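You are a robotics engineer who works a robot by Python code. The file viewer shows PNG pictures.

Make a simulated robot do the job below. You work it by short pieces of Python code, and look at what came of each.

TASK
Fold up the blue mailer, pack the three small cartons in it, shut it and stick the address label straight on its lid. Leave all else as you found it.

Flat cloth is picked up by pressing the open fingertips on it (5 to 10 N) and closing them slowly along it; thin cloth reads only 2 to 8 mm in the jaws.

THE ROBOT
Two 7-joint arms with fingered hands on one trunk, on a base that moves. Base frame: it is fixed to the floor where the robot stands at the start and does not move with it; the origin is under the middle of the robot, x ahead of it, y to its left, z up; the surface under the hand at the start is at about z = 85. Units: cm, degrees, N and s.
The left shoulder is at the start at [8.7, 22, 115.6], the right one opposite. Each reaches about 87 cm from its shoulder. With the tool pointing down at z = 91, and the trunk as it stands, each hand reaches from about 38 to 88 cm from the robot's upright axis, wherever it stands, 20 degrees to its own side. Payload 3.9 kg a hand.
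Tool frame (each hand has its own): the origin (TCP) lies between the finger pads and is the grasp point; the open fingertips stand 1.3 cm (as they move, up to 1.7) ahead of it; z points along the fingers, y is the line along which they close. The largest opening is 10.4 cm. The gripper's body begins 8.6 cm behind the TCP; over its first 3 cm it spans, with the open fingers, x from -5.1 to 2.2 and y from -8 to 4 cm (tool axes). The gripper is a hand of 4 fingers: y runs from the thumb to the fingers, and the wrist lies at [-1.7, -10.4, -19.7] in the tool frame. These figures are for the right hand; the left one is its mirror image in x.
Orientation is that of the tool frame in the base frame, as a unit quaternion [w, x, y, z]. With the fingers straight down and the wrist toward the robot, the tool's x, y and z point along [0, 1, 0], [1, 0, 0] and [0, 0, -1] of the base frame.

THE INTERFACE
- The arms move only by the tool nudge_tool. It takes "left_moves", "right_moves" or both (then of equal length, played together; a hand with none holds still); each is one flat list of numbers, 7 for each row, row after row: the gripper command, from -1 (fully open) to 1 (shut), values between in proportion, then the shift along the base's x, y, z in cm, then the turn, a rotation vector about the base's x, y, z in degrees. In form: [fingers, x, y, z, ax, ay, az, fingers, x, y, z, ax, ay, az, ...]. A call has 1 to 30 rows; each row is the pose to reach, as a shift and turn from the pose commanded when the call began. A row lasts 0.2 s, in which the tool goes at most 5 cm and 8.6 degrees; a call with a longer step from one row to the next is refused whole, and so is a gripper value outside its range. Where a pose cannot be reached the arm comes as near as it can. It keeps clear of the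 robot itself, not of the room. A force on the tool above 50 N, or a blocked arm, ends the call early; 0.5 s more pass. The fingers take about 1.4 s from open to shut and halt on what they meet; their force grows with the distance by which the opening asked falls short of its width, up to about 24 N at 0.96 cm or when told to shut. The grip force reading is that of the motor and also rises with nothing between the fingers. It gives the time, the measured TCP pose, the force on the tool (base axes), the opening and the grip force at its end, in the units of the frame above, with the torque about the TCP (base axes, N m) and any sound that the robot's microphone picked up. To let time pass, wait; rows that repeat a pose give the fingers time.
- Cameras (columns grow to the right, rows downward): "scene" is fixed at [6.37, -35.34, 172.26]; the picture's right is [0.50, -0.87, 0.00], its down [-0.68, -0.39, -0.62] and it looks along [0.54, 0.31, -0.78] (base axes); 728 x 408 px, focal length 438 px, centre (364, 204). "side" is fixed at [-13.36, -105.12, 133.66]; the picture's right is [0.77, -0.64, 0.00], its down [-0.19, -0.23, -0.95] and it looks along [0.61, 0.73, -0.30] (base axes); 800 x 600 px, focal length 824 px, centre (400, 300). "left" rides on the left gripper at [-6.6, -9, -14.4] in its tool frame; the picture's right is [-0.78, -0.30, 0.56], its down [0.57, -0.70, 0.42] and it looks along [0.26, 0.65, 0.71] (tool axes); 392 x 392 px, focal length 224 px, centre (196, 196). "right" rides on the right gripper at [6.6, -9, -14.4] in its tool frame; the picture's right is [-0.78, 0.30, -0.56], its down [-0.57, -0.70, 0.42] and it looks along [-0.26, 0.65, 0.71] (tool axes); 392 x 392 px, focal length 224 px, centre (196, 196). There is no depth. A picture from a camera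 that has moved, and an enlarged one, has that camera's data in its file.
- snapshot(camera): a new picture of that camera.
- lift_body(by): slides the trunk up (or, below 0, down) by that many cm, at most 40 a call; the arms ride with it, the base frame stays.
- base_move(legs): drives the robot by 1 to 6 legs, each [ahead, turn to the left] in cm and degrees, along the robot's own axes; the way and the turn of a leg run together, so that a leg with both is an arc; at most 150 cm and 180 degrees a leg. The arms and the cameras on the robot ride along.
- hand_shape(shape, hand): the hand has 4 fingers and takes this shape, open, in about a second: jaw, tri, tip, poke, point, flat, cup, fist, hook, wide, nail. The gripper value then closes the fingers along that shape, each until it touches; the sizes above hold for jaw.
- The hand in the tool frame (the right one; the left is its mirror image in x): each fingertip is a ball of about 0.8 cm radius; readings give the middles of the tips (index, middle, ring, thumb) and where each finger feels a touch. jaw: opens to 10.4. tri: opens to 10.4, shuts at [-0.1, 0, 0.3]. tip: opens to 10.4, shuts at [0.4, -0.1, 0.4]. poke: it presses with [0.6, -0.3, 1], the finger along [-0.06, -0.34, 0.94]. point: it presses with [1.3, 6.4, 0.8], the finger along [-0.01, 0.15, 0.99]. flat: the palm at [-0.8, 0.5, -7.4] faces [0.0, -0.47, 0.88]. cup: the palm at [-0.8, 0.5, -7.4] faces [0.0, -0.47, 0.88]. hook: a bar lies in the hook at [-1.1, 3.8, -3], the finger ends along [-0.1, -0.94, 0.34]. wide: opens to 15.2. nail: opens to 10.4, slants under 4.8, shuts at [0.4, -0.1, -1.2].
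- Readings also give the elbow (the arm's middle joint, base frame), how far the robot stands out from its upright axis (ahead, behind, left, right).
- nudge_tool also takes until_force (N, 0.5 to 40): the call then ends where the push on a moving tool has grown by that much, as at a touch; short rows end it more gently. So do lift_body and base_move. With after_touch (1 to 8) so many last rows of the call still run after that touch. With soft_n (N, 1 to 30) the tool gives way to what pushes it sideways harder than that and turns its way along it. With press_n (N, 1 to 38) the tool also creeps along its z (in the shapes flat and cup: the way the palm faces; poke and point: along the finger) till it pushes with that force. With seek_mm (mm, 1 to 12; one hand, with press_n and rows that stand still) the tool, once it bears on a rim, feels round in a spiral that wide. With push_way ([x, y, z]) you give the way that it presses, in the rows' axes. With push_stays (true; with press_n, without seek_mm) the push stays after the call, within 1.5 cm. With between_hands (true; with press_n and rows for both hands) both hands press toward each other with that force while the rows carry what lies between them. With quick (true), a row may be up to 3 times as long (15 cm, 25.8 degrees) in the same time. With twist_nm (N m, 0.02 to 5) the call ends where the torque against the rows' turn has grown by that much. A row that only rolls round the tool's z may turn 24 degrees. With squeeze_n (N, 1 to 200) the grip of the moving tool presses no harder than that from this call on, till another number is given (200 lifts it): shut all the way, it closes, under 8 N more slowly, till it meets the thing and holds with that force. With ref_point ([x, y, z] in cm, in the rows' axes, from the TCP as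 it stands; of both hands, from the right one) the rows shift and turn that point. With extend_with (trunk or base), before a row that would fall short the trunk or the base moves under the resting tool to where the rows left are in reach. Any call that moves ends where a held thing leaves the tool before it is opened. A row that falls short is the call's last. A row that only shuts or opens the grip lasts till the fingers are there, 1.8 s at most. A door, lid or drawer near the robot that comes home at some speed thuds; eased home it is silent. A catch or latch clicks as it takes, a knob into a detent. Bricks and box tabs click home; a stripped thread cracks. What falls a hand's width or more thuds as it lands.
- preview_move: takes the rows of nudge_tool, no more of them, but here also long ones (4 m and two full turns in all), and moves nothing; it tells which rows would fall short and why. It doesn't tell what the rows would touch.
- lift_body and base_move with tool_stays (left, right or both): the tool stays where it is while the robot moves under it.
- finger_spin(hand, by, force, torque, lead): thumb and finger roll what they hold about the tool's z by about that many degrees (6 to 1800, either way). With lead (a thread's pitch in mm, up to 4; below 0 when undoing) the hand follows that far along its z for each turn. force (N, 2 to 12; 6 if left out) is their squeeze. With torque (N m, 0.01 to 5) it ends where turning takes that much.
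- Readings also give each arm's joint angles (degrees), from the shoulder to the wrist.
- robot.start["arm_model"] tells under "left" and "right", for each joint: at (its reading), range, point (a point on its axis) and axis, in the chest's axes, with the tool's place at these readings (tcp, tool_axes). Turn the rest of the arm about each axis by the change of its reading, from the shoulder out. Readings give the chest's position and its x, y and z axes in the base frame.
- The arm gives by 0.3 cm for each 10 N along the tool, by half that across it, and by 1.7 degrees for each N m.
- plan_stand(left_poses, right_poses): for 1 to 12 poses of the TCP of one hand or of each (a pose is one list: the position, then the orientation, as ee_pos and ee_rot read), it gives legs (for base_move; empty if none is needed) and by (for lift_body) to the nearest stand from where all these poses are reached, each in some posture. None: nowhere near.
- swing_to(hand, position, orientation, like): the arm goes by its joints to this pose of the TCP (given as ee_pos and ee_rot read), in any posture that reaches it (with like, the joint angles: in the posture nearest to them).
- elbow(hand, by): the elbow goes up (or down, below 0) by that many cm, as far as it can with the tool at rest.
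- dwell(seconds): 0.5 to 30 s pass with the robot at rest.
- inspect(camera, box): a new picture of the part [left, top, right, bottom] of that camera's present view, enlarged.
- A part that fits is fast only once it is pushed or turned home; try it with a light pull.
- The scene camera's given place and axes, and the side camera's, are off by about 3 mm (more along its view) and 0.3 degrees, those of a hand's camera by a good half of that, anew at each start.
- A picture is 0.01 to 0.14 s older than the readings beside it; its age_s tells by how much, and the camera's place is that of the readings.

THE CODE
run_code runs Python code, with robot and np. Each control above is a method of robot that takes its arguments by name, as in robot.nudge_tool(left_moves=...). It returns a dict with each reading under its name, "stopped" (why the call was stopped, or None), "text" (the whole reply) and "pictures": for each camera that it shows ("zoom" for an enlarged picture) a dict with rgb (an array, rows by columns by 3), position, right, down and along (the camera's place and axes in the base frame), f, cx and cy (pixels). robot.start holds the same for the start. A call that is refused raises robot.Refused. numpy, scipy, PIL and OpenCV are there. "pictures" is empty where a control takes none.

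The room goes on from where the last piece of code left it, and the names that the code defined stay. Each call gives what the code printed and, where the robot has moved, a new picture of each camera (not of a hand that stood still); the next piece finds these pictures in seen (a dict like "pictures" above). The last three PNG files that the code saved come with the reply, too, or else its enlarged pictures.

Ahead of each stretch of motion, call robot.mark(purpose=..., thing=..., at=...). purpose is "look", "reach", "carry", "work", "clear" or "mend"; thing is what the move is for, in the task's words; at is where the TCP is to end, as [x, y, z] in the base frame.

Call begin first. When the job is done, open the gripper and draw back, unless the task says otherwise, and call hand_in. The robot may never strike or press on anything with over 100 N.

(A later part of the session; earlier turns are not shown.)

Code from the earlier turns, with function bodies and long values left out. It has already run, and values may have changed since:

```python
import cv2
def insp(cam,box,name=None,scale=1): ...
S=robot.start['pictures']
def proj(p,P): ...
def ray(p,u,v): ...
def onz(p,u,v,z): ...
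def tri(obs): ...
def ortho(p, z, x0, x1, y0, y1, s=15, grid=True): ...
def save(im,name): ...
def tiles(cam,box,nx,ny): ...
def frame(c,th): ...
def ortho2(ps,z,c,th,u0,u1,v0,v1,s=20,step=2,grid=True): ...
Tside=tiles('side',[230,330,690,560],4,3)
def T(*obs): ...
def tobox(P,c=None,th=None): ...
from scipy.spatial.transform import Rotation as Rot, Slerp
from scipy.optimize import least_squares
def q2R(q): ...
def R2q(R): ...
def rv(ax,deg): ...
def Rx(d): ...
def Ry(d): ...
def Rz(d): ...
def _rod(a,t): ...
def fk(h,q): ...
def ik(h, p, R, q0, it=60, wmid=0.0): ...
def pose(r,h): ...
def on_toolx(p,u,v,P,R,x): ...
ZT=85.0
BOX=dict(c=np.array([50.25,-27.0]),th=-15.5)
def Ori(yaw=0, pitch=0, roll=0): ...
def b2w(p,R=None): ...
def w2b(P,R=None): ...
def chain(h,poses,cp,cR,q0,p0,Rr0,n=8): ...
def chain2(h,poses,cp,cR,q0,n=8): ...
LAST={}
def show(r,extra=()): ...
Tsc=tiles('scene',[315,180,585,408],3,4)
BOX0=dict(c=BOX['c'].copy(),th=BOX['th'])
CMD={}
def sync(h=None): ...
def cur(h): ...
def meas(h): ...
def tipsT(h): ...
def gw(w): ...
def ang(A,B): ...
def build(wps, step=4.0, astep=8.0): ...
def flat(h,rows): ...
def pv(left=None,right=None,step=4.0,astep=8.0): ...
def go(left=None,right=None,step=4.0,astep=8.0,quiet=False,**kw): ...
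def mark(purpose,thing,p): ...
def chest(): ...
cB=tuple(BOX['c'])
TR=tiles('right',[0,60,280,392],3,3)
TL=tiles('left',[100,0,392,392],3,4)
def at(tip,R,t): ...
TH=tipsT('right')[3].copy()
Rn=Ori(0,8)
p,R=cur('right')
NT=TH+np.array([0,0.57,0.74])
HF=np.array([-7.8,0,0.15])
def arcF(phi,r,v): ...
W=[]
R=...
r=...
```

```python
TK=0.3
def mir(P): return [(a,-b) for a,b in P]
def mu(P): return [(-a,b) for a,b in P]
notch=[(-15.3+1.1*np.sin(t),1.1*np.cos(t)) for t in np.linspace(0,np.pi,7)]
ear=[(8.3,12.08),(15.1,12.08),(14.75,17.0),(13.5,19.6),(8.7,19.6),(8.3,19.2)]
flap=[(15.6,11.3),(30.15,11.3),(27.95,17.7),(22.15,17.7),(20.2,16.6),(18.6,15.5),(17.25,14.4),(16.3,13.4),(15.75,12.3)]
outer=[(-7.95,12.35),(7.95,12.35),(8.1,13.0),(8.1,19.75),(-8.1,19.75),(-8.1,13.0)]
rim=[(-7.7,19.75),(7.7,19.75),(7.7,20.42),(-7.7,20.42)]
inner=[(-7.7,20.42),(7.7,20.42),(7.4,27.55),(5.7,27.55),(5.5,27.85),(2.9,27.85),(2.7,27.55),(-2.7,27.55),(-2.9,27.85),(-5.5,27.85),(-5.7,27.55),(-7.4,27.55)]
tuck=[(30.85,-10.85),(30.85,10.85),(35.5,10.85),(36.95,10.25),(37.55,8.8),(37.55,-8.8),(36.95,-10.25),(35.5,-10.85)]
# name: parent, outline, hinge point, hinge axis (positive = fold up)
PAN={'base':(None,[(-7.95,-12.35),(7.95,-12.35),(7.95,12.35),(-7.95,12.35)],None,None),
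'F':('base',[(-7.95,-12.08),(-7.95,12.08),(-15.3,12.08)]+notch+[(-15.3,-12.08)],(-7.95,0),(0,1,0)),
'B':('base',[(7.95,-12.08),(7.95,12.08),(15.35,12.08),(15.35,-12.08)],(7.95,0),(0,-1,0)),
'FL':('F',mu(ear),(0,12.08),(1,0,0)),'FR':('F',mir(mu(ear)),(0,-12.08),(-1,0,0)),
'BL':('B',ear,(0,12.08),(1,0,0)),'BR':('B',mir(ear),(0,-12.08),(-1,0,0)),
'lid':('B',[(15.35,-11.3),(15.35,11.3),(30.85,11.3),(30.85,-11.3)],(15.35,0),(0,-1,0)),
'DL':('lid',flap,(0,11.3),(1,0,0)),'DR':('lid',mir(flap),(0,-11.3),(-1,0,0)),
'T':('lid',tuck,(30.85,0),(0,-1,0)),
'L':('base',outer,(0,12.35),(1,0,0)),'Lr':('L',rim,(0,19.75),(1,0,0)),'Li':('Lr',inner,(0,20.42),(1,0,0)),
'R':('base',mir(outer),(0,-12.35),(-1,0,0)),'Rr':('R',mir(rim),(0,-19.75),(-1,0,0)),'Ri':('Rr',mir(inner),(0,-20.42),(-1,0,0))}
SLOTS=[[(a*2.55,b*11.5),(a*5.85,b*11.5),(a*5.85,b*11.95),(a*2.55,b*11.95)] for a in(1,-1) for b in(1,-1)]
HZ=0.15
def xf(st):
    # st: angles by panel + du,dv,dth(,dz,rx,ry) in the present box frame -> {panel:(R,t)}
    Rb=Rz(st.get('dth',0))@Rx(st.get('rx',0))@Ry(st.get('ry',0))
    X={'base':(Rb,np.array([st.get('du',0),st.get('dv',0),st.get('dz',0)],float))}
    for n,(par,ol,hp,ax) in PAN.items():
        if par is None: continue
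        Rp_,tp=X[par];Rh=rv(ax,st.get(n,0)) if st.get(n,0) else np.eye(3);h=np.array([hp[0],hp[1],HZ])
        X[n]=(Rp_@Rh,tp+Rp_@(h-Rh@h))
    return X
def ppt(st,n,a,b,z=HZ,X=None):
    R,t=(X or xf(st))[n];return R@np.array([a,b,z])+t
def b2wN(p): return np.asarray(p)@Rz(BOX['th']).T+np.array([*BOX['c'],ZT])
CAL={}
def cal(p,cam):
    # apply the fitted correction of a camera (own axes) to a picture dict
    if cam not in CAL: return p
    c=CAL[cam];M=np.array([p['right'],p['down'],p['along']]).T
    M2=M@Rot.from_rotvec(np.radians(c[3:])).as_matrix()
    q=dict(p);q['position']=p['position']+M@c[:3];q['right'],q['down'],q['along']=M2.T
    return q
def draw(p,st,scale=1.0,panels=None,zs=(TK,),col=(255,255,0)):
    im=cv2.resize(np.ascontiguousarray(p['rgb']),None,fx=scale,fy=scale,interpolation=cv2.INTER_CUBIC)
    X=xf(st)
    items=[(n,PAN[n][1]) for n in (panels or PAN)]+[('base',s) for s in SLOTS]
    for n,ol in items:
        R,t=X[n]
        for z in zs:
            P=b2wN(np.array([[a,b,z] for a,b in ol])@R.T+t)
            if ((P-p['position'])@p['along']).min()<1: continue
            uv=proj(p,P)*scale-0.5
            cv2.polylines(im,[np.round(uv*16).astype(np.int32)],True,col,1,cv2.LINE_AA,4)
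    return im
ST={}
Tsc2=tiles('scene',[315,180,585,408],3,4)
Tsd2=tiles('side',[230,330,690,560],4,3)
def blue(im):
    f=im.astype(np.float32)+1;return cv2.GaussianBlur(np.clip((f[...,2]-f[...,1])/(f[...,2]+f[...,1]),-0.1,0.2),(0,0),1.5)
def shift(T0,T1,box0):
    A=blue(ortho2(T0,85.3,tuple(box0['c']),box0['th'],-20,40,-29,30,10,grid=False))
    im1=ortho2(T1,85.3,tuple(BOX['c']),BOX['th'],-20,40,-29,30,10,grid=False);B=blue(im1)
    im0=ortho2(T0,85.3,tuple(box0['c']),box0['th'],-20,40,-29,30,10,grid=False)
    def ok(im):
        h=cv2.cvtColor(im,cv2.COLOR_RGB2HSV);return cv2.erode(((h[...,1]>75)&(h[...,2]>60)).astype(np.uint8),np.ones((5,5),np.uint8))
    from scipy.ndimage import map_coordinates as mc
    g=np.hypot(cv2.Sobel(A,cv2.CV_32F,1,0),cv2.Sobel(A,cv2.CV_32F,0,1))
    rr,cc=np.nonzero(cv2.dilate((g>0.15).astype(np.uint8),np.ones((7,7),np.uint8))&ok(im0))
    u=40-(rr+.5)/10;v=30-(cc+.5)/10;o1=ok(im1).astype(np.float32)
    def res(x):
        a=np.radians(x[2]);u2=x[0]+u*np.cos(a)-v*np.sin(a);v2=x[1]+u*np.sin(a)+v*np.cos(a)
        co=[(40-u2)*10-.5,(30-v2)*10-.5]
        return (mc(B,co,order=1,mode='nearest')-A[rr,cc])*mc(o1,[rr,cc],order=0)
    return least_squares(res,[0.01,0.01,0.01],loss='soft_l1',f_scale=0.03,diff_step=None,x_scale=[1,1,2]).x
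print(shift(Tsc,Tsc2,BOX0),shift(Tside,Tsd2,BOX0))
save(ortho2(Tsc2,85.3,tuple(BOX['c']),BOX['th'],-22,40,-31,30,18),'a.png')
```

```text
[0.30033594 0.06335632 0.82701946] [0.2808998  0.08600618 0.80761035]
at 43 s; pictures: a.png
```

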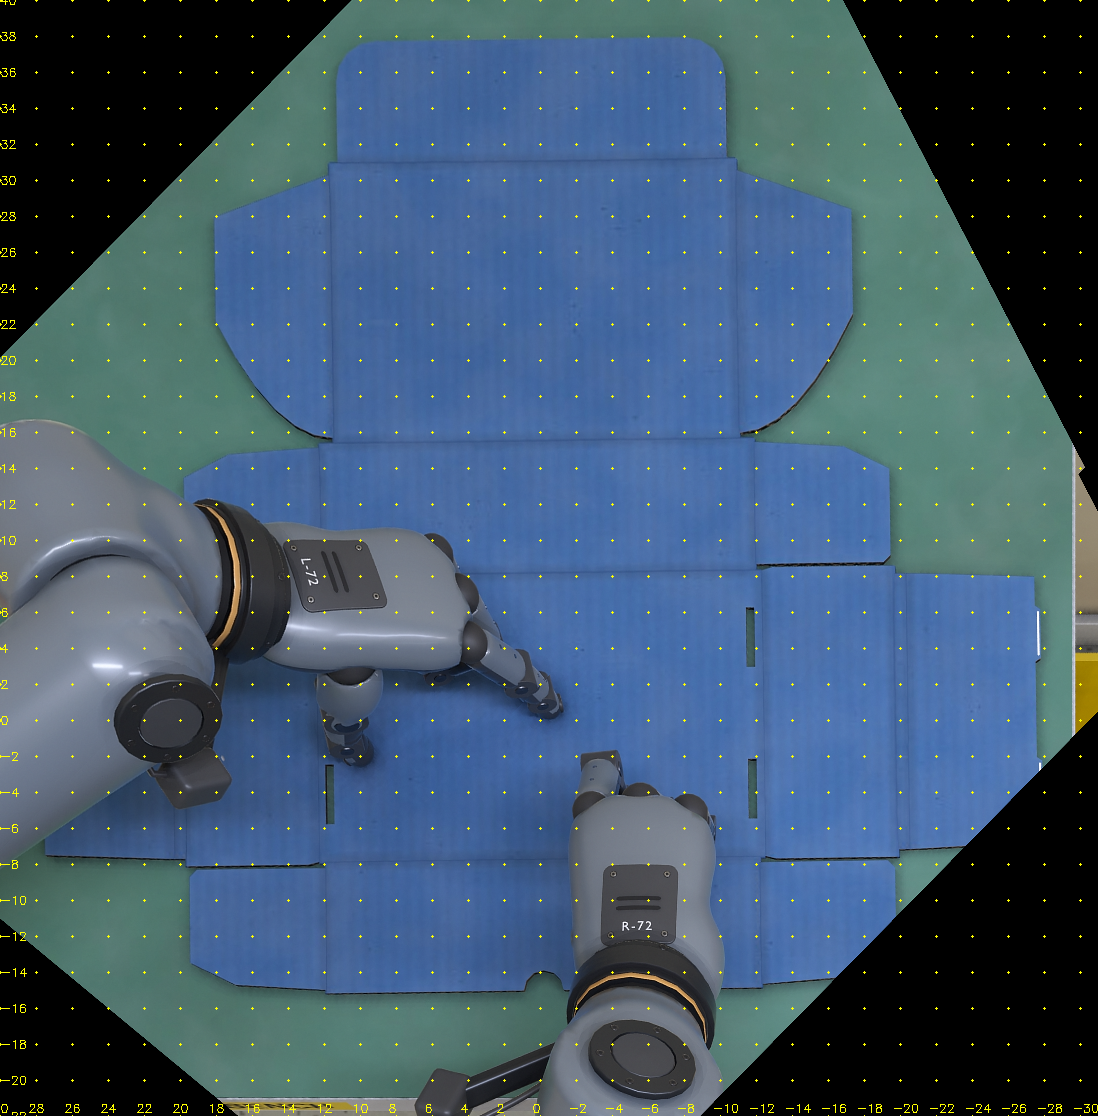

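```python
def moveBOX(du,dv,dth):
    BOX['c']=b2w([du,dv,0])[:2];BOX['th']+=dth
moveBOX(0.29-0.15,0.07,0.82)
sync('left')
mark('mend','blue mailer',[0,3,1.4])
Rn=Ori(0,6.5)
RL_=Ori(-72,1.5)
r=go(left=[([0,3.5,2.6],RL_,-1),([0,3,2.6],RL_,-1)],right=[(at([-17,-5,4.0],Rn,TH),Rn,None),(at([-17,-4.5,1.3],Rn,TH),Rn,None)],quiet=True)
r=robot.hand_shape(shape='jaw',hand='left')
p,R=cur('left')
r=go(left=[(p+[0,0,-0.8],R,-1,1),(p+[0,0,-0.8],R,-1,7)],press_n=20,push_stays=True)
p,R=cur('right')
r=go(right=[(p,R,None,2),(p+[1.6,0,0],R,None,6),(p+[1.6,0,0],R,None,2)],press_n=3,push_way=[0,0,-1])
print(LAST['right_fingertips'],LAST['right_ft_torque'])
u0,v0=proj(S['side'],b2w([-15.5,-4.5,0.8]))
z4=insp('side',[int(u0-30),int(v0-22),int(u0+30),int(v0+23)],'a.png',1.5)
```

```text
t 48.2 stopped: None
left p [-0.    2.96  1.23] F [-2.4  5.2 20. ] w 9.46 g 0.1 q [ 39  36 -51 100  62 -57 -16]
    tips [[0.62, -2.91, 1.09], [2.9, -2.35, 1.01], [5.17, -1.66, 1.55], [-1.88, 8.74, 0.9]]
right p [-14.26  -4.73   0.55] F [-0.4 -0.4 -0.5] w 3.71 g 0.0 q [  3  41 -60 131 -18 -79  70]
    tips [[-11.91, -3.87, 2.06], [-15.2, -5.85, 4.95], [-15.62, -7.7, 5.82], [-17.09, -4.75, 1.51]]
  > left_mean force : [-0.28, 3.82, 19.24]
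  > left_still pressing with : 20
  > left_touch : [None, [0.76, 6.21, 1.21], None, [-0.08, -6.36, 0.66]]
  > right_mean force : [0.17, -0.29, -0.19]
  > left joints allow a turn about the tool's z of : [160.0, -140.0]
t 51.0 stopped: None
left p [-0.02  3.01  1.22] F [-0.5  5.2 19.3] w 9.51 g 0.0 q [ 39  36 -51 100  62 -57 -16]
    tips [[0.62, -2.86, 1.06], [2.94, -2.54, 1.06], [5.17, -1.6, 1.51], [-1.92, 8.73, 0.91]]
right p [-12.92  -4.59  -0.08] F [-4.7  0.6  4.2] w 3.75 g 0.1 q [  5  40 -58 129 -16 -78  70]
    tips [[-10.57, -3.73, 1.42], [-13.85, -5.73, 4.32], [-14.25, -7.58, 5.18], [-15.79, -4.56, 0.99]]
  > left_mean force : [0.88, 3.93, 18.39]
  > left_still pressing with : 20
  > left_touch : [None, [0.83, 6.45, 1.16], None, [-0.23, -6.49, 0.64]]
  > right_mean force : [-4.81, 1.06, 4.9]
  > right_touch : [None, None, None, [-0.03, -2.76, -0.39]]
  > right joints allow a turn about the tool's z of : [70.0, -220.0]
[[0.86, 2.51, -1.22], [-1.12, -0.42, -4.48], [-2.97, -0.73, -5.39], [0.04, -2.73, -1.39]] [0.07, 0.11, 0.01]
at 52 s; pictures: scene, right, left, side, a.png
```

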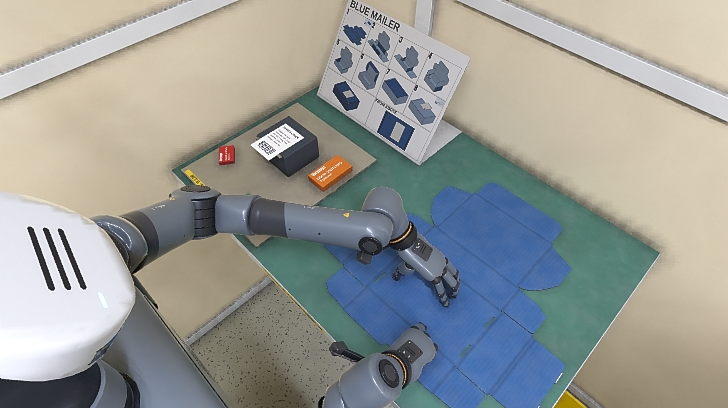

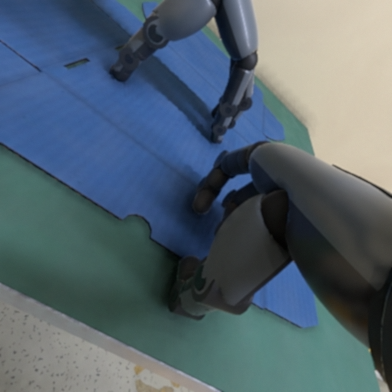

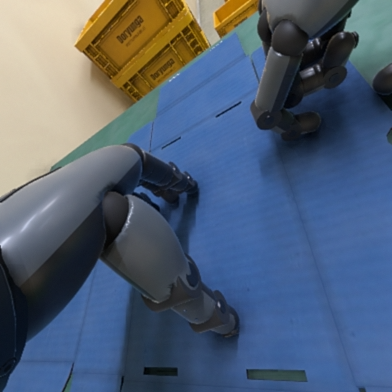

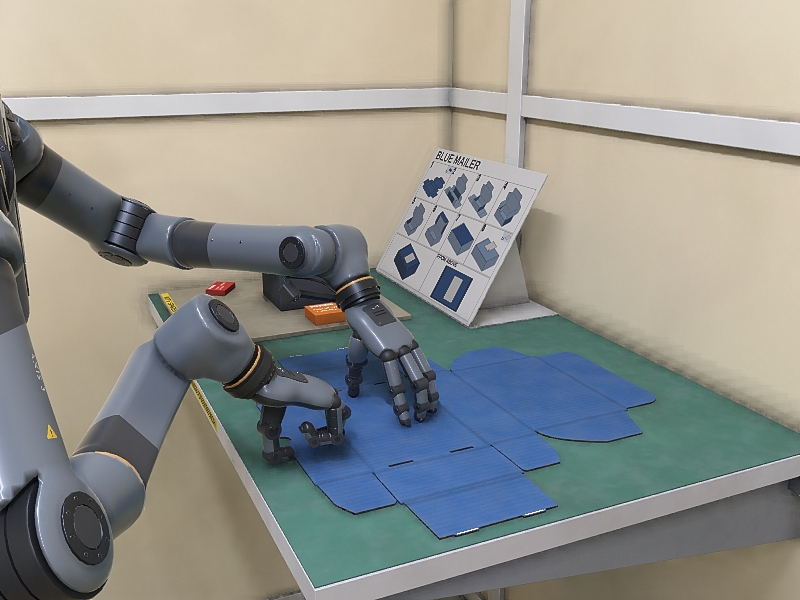

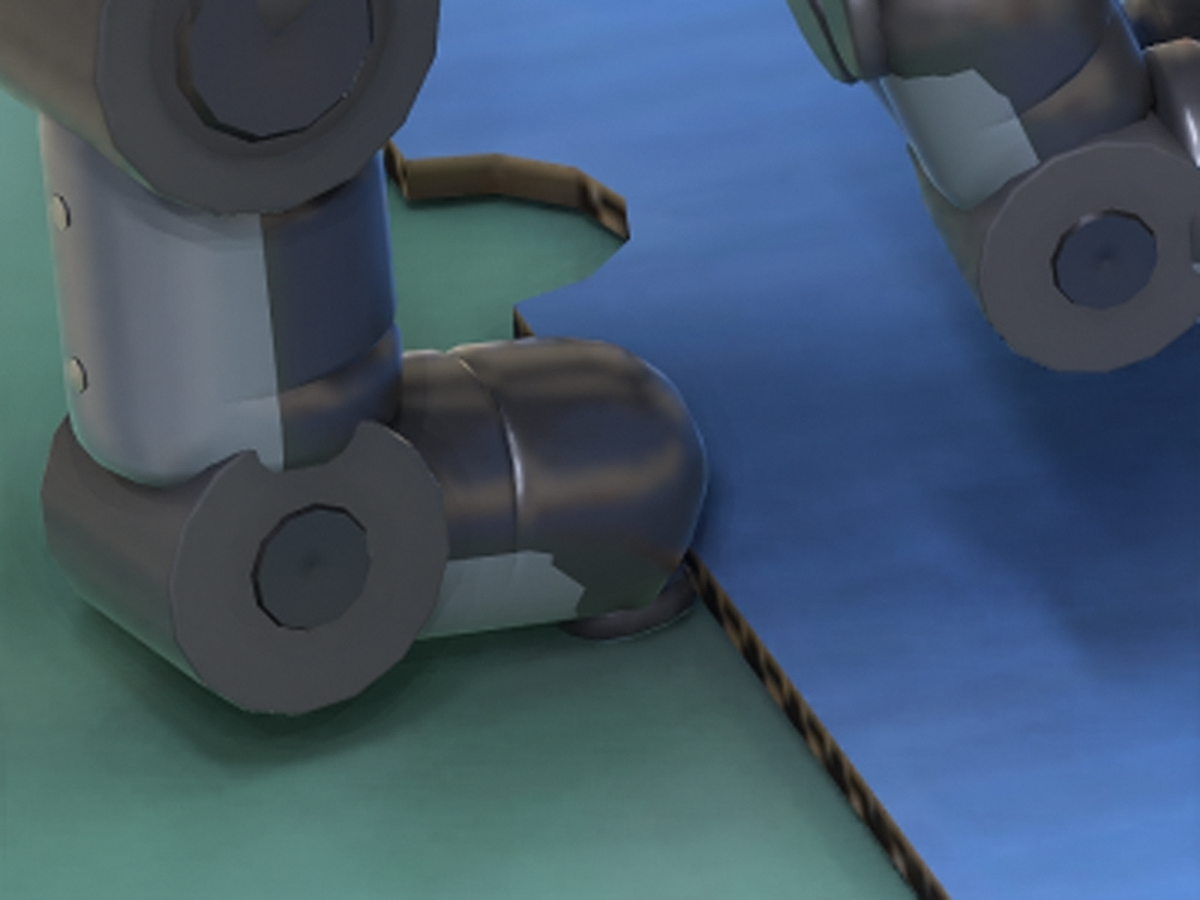

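```python
UW=[float(x) for x in Rz(BOX['th'])@np.array([1,0,0.])]
p,R=cur('right');n0=p+R@NT
W=[(p+[0.15,0,0.08],R,None,2)]
for dz,du,pit in ((0.3,0.2,6.5),(0.55,0.2,8),(0.85,0.25,10),(1.2,0.3,13),(1.6,0.35,16),(2.0,0.45,19)):
    R=Ori(0,pit);W.append((at(n0+[du,0,dz],R,NT),R,None,1))
mark('work','blue mailer',W[-1][0])
r=go(right=W,press_n=7,push_way=UW)
z4=insp('side',[int(u0-45),int(v0-50),int(u0+55),int(v0+25)],'a.png',1.5)
```

```text
t 55.3 stopped: None
left p [0.14 2.75 1.34] F [-0.2  1.8 21.5] w 9.4 g 0.0 q [ 39  36 -51 100  63 -57 -16]
    tips [[0.77, -3.12, 1.19], [2.97, -2.4, 1.18], [5.32, -1.87, 1.65], [-1.75, 8.48, 1.02]]
right p [-12.3   -4.7    2.11] F [-0.7  0.  -0.9] w 3.59 g 0.1 q [  2  42 -61 129 -33 -72  76]
    tips [[-10.33, -3.83, 4.08], [-14.16, -5.81, 6.21], [-14.75, -7.66, 6.97], [-15.11, -4.57, 2.57]]
  > left_still pressing with : 20
  > left_touch : [None, [0.9, 6.1, 1.29], None, [-0.28, -6.57, 0.82]]
  > right joints allow a turn about the tool's z of : [80.0, -330.0]
at 56 s; pictures: scene, right, side, a.png
```

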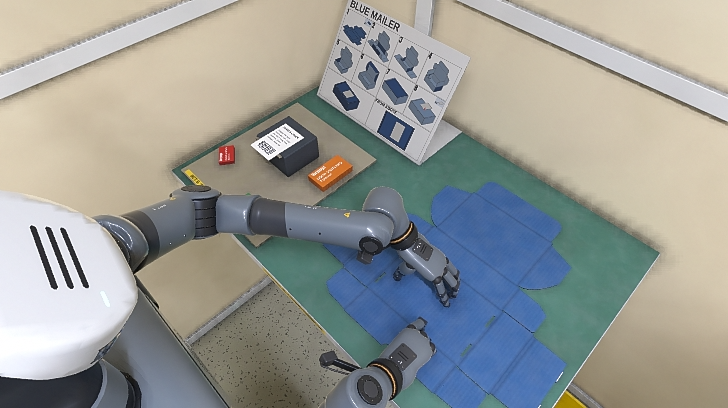

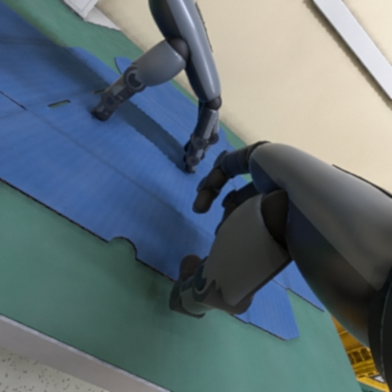

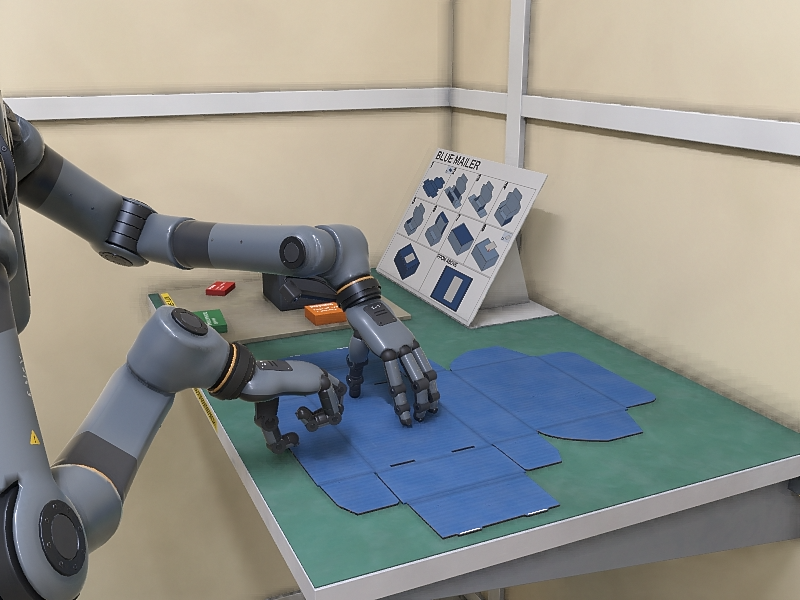

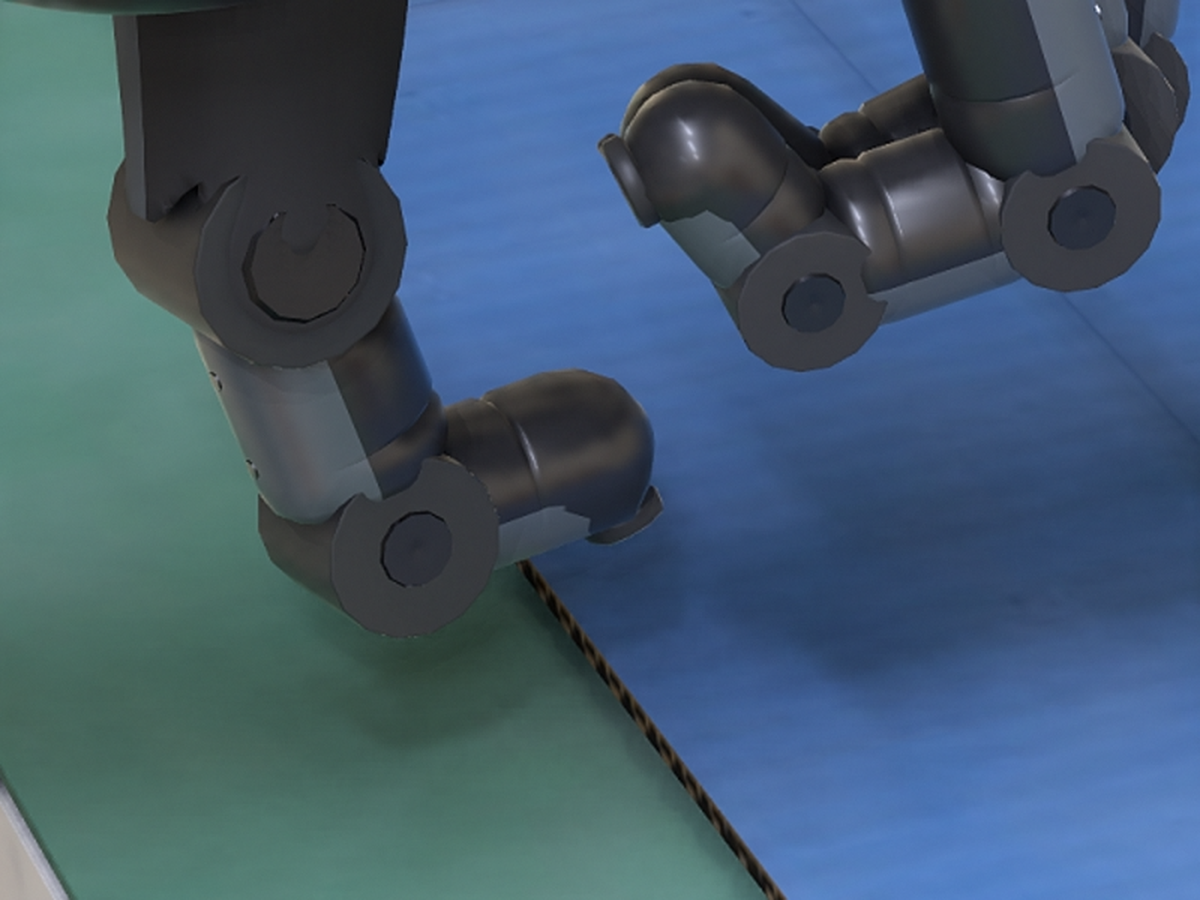

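```python
Tsc2=[insp('scene',[315,180,585,408])]
Tsd2=[insp('side',[230,330,690,560])]
s1=shift(Tsc,Tsc2,BOX0);s2=shift(Tside,Tsd2,BOX0);print(s1,s2,BOX)
save(ortho2(Tsd2,85.3,tuple(BOX['c']),BOX['th'],-24,40,-31,42,14),'a.png')
```

```text
[ 0.29083137 -0.0361063   0.41054142] [0.28831376 0.01739855 0.41812585] {'c': array([ 50.57488336, -26.91368195]), 'th': -14.68}
at 59 s; pictures: a.png
```

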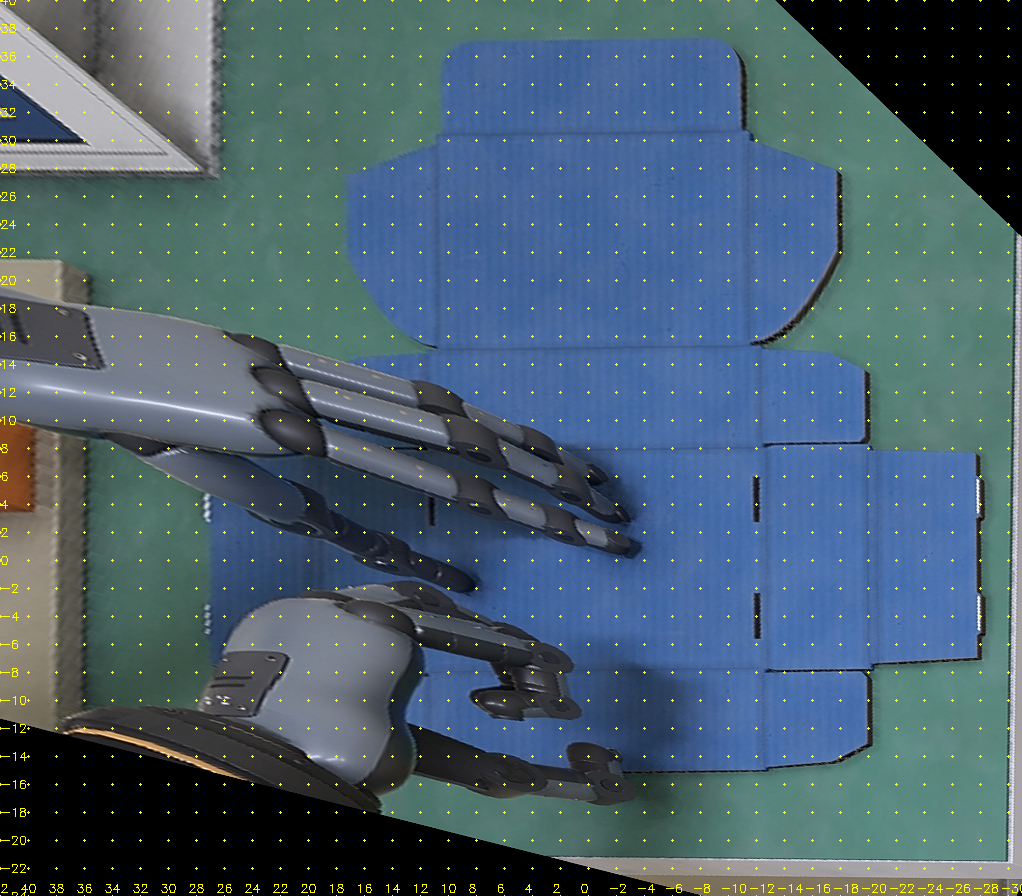

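```python
moveBOX(0.29-0.15,0.0,0.41)
def tab(P):  # world -> table frame (the blank's first frame)
    return Rz(BOX0['th']).T@(np.asarray(P,float)-np.array([*BOX0['c'],ZT]))
print(tab(b2w([0,0,0])),BOX['th'])
sync('left');p,R=cur('left')
dth=BOX0['th']-BOX['th']
p2=Rz(dth)@p+[0,2.4,0];R2=Rz(dth)@R
mark('carry','blue mailer',p2+[-15,0,0])
r=go(left=[(p+[0,0,0.2],R,-1,2),(p2+[0,0,0.2],R2,-1,4)],press_n=9,push_stays=True)
r=robot.base_move(legs=[[-15.1,0]])
show(r);print(r['robot x, y, heading'])
```

```text
[0.27998566 0.07200357 0.        ] -14.27
t 61.5 stopped: None
left p [-0.01  4.94  1.43] F [-0.5 -1.5  9.7] w 8.98 g 0.0 q [ 38  39 -50 101  67 -58 -20]
    tips [[0.43, -0.95, 1.21], [2.7, -0.38, 1.25], [5.02, 0.16, 1.61], [-1.71, 9.94, 1.09]]
right p [-12.42  -4.72   2.2 ] F [0.2 0.6 0.5] w 3.68 g 0.1 q [  1  42 -61 129 -33 -72  76]
    tips [[-10.44, -3.87, 4.18], [-14.29, -5.83, 6.29], [-14.89, -7.68, 7.05], [-15.35, -4.58, 2.5]]
  > left_still pressing with : 9
  > left_touch : [None, [1.08, 6.18, 1.18], None, [-0.55, -5.88, 0.94]]
  > left joints allow a turn about the tool's z of : [160.0, -140.0]
t 63.9 stopped: None
left p [-14.89   5.54   1.4 ] F [-1.8  1.6  7.8] w 9.15 g 0.1 q [ 38  39 -49 102  67 -58 -21]
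    tips [[-14.46, -0.35, 1.25], [-12.18, 0.21, 1.29], [-9.86, 0.75, 1.65], [-16.71, 10.77, 1.12]]
right p [-27.31  -4.41   2.22] F [0.4 0.6 0.4] w 3.68 g 0.3 q [  1  42 -61 129 -33 -72  76]
    tips [[-25.33, -3.56, 4.19], [-29.17, -5.52, 6.32], [-29.77, -7.36, 7.08], [-30.23, -4.27, 2.52]]
  > left_touch : [None, [1.15, 6.23, 1.34], None, [-0.43, -5.83, 0.78]]
[-15.69, -5.69, -14.9]
at 64 s; pictures: scene, right, left, side
```

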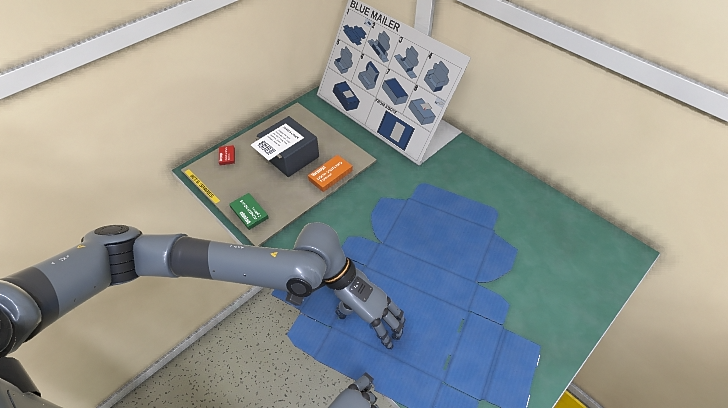

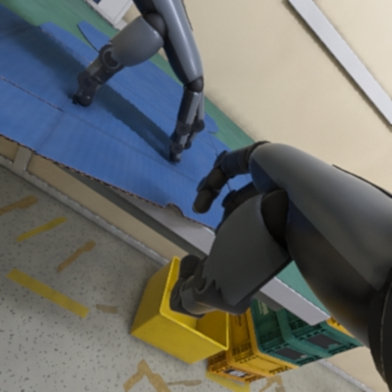

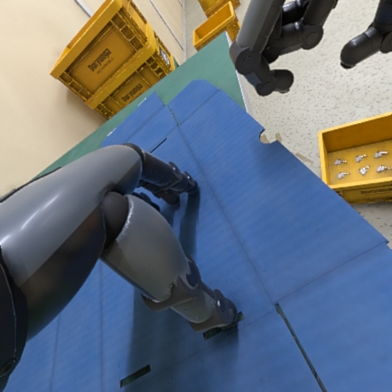

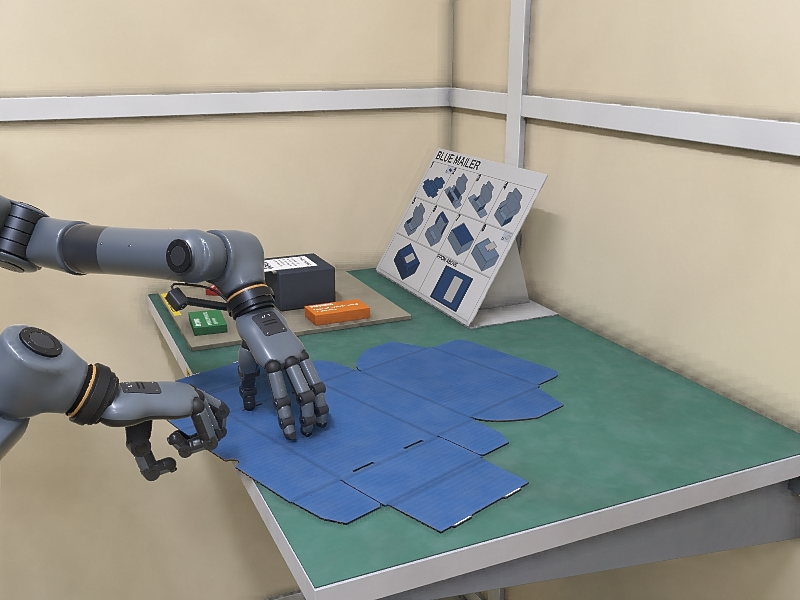

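```python
Tsc2=[insp('scene',[250,170,560,408])]
Tsd2=[insp('side',[160,320,580,545])]
save(ortho2(Tsd2,85.3,tuple(BOX0['c']),BOX0['th'],-34,34,-31,42,14),'a.png')
save(ortho2(Tsc2,85.3,tuple(BOX0['c']),BOX0['th'],-34,34,-31,42,14),'b.png')
z=insp('side',[225,350,345,450],'c.png',1.5)
```

```text
at 69 s; pictures: a.png, b.png, c.png
```

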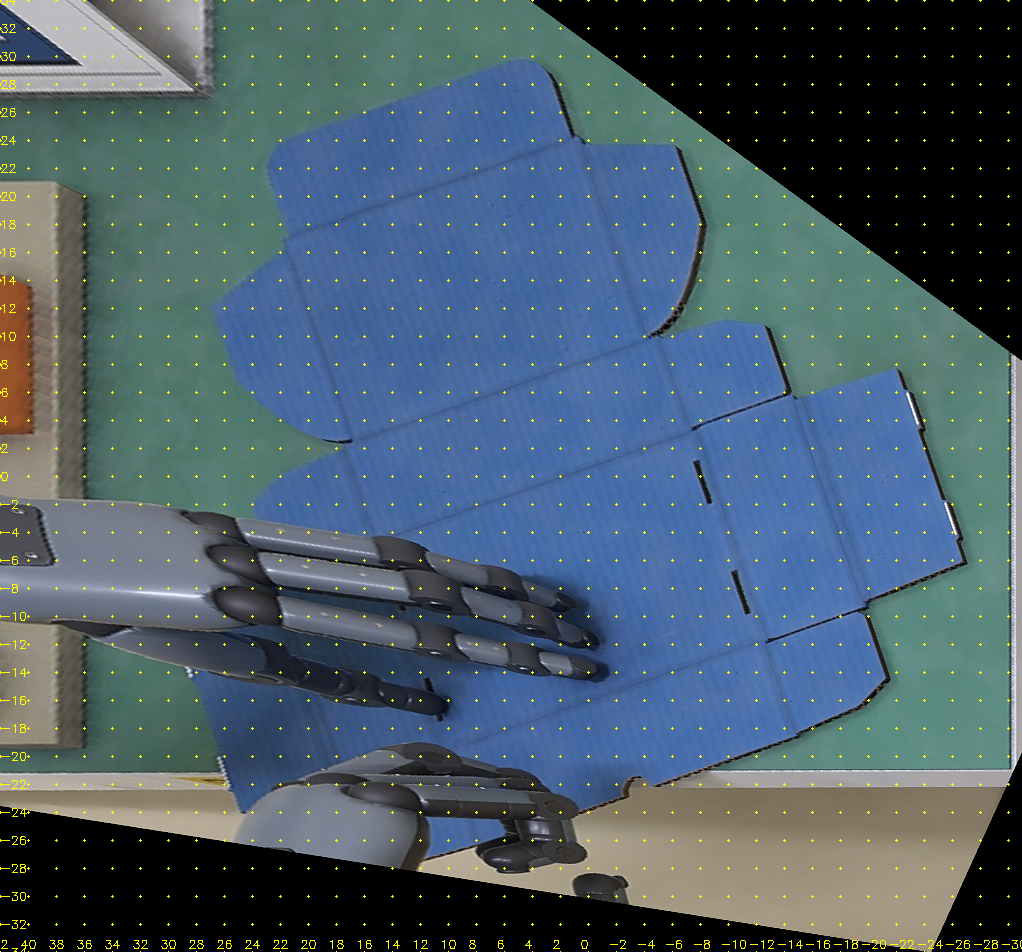

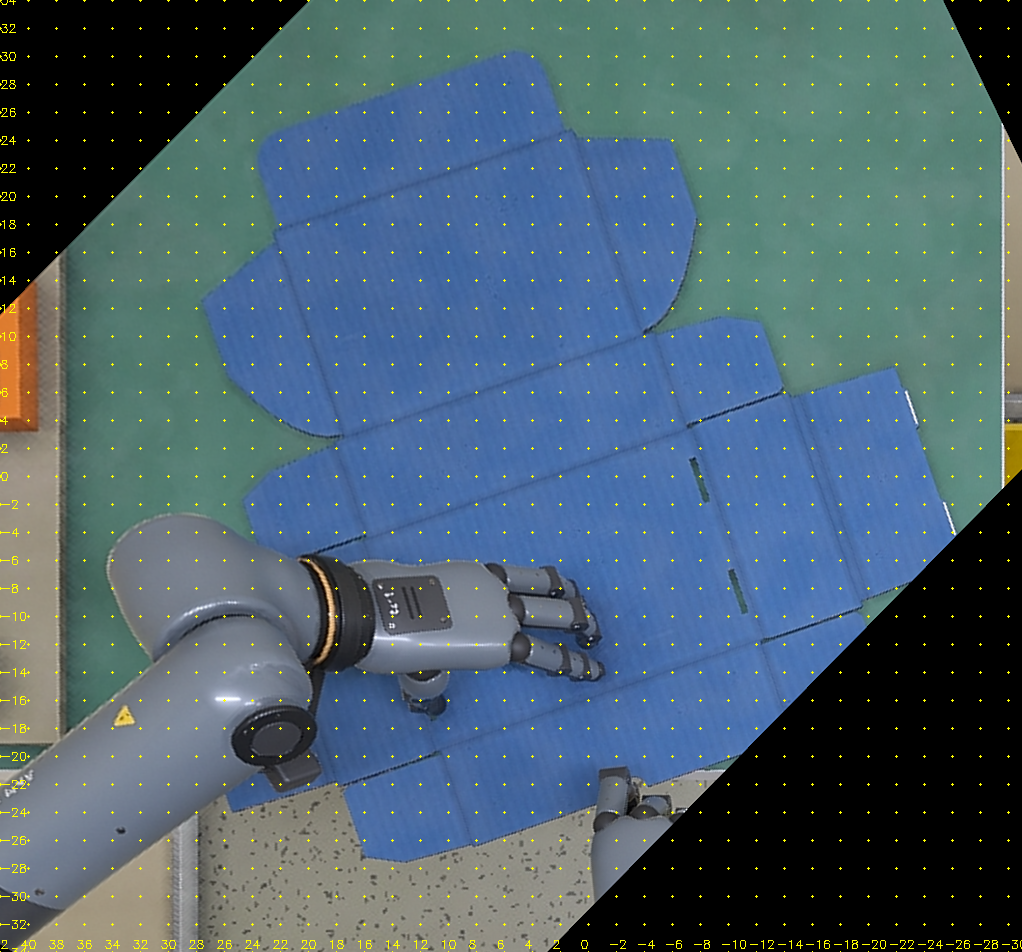

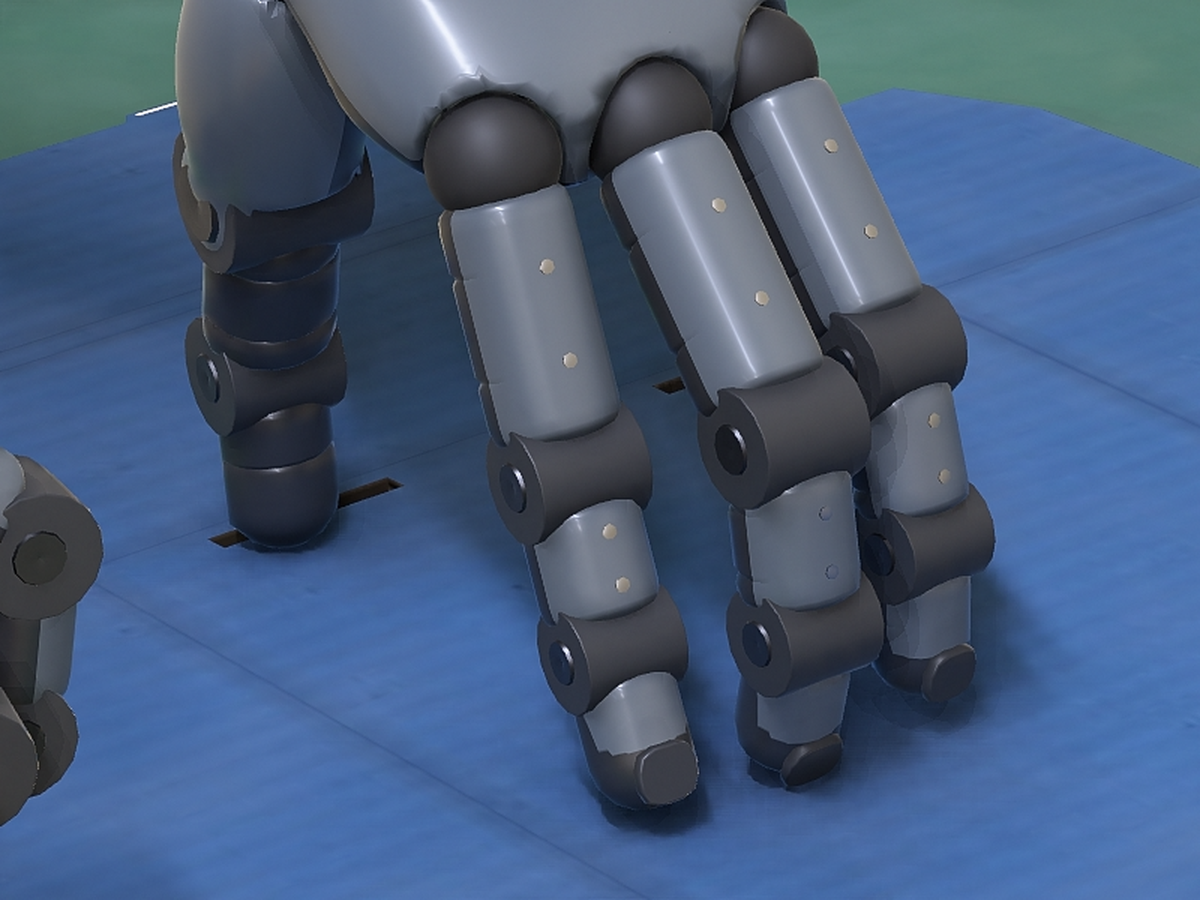

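```python
def setBOX(u,v,dth):
    BOX['c']=(Rz(BOX0['th'])@np.array([u,v,0]))[:2]+BOX0['c'];BOX['th']=BOX0['th']+dth
setBOX(-8.1,1.8,19)
for i in range(3):
    s1=shift(Tsc,Tsc2,BOX0);s2=shift(Tside,Tsd2,BOX0);print(s1,s2)
    moveBOX(*((s1+s2)/2))
moveBOX(-0.1,0,0)
print(tab(b2w([0,0,0])),BOX['th']-BOX0['th'],'robot in box frame',w2b(LAST['chest position']))
sync();show(LAST|{'stopped':None})
for v in (0,2,3,4,6): print(v,'overhang of the front edge',-21.05-tab(b2w([-15.3,v,0]))[0])
for v in (12,16,19.7,27.5): print(v,'overhang of left wall',-21.05-tab(b2w([-8,v,0]))[0])
print(np.round(meas('left')[1],2),np.round(meas('right')[1],2))
```

```text
[0.07844233 0.02757555 0.03750725] [-0.00694394  0.07669387  0.05028265]
[ 0.03641458 -0.0160232  -0.01835152] [-0.04672295  0.00937228  0.03783995]
[ 0.04070915 -0.01364123 -0.02693633] [-0.04048855  0.01290603  0.03021847]
[-8.18125503  1.82314844  0.        ] 19.055280233160943 robot in box frame [-57.62813127  20.92441528  37.77      ]
t 63.9 stopped: None
left p [-5.05  5.41  1.4 ] F [-1.3  2.1  7.8] w 9.15 g 0.1 q [ 38  39 -49 102  67 -58 -21]
    tips [[-6.44, -0.32, 1.25], [-4.11, -0.49, 1.29], [-1.73, -0.68, 1.65], [-5.18, 10.94, 1.12]]
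right p [-19.92  -0.25   2.22] F [0.5 0.5 0.4] w 3.68 g 0.3 q [  1  42 -61 129 -33 -72  76]
    tips [[-17.77, -0.05, 4.19], [-22.03, -0.74, 6.32], [-23.17, -2.31, 7.08], [-22.66, 0.77, 2.52]]
  > left joints allow a turn about the tool's z of : [160.0, -140.0]
  > right joints allow a turn about the tool's z of : [80.0, -330.0]
  > left_mean force : [0.88, 3.93, 18.39]
  > left_still pressing with : 9
  > left_touch : [None, [1.15, 6.23, 1.34], None, [-0.43, -5.83, 0.78]]
  > right_mean force : [-4.81, 1.06, 4.9]
  > right_touch : [None, None, None, [-0.03, -2.76, -0.39]]
0 overhang of the front edge 1.5928765360988173
2 overhang of the front edge 2.245837056062104
3 overhang of the front edge 2.5723173160437547
4 overhang of the front edge 2.898797576025398
6 overhang of the front edge 3.5517580959886885
12 overhang of left wall -1.3893496917361858
16 overhang of left wall -0.08342865180961212
19.7 overhang of left wall 1.1245483101224814
27.5 overhang of left wall 3.671094337979312
[[ 1.   -0.03 -0.  ]
 [-0.03 -1.   -0.03]
 [-0.    0.03 -1.  ]] [[ 0.31  0.9   0.31]
 [ 0.95 -0.29 -0.1 ]
 [-0.    0.33 -0.95]]
at 69 s; pictures: none, as the robot has not moved
```

```python
sync()
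pl,Rl=cur('left')
Rl2=Ori(-88,1.5);Rh=Ori(-3,27)
TH46=TH+np.array([0,-0.45,0])
mark('reach','blue mailer',at([-14.7,3.6,-1.15],Rh,TH46))
Lw=[(pl+[0.3,0,1.2],Rl,-1,1),([-0.6,5.2,2.6],Rl2,-1,2),([-0.4,5.2,1.7],Rl2,-1,2)]
Rw=[(at([-20.5,2,1.0],Ori(-12,22),TH46),Ori(-12,22),gw(4.3)),(at([-17.3,3.6,-1.15],Rh,TH46),Rh,gw(4.5)),(at([-16.4,3.6,-1.15],Rh,TH46),Rh,gw(4.5))]
r=pv(Lw,Rw)
if 'every row' in r['text']:
    r=go(Lw,Rw,quiet=True)
    p,R=cur('left')
    r=go(left=[(p+[0,0,-0.3],R,-1,1),(p+[0,0,-0.3],R,-1,4)],press_n=15,push_stays=True)
    print(LAST['right_fingertips'])
    def zoom(cam,p,w,name=None,scale=1.5):
        P=S[cam] if cam in('scene','side') else robot.snapshot(camera=cam)['pictures'][cam]
        H,Wd=P['rgb'].shape[:2];u,v=proj(P,b2w(p));h=w*H/Wd
        l=int(np.clip(u-w/2,0,Wd-w));t=int(np.clip(v-h/2,0,H-h))
        return insp(cam,[l,t,l+int(w),t+int(h)],name,scale)
    z=zoom('side',[-14,3,1.5],130,'a.png')
```

```text
5 rows: every row is in reach
t 73.2 stopped: None
left p [-0.41  4.9   1.2 ] F [-0.4  1.7 14.3] w 10.11 g 0.0 q [ 42  36 -48  92  69 -57 -23]
    tips [[-1.42, -0.92, 1.06], [0.94, -0.91, 1.1], [3.3, -0.96, 1.51], [-0.65, 11.02, 0.9]]
right p [-13.02   3.28  -0.89] F [-0.2 -1.   0.8] w 4.54 g 0.1 q [  9  40 -63 113 -38 -50  80]
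    tips [[-10.94, 4.17, 1.52], [-15.49, 2.29, 2.9], [-16.27, 0.48, 3.57], [-16.35, 3.51, -1.17]]
  > left_mean force : [-0.65, 1.76, 13.83]
  > left_still pressing with : 15
  > left_touch : [None, [0.85, 6.27, 1.21], None, [0.0, -6.19, 0.68]]
  > right_mean force : [-0.03, 0.11, -0.33]
  > left joints allow a turn about the tool's z of : [80.0, -160.0]
[[0.99, 2.91, -1.22], [-1.12, -0.42, -4.48], [-2.97, -0.73, -5.39], [0.05, -3.1, -1.27]]
at 73 s; pictures: scene, right, left, side, a.png
```

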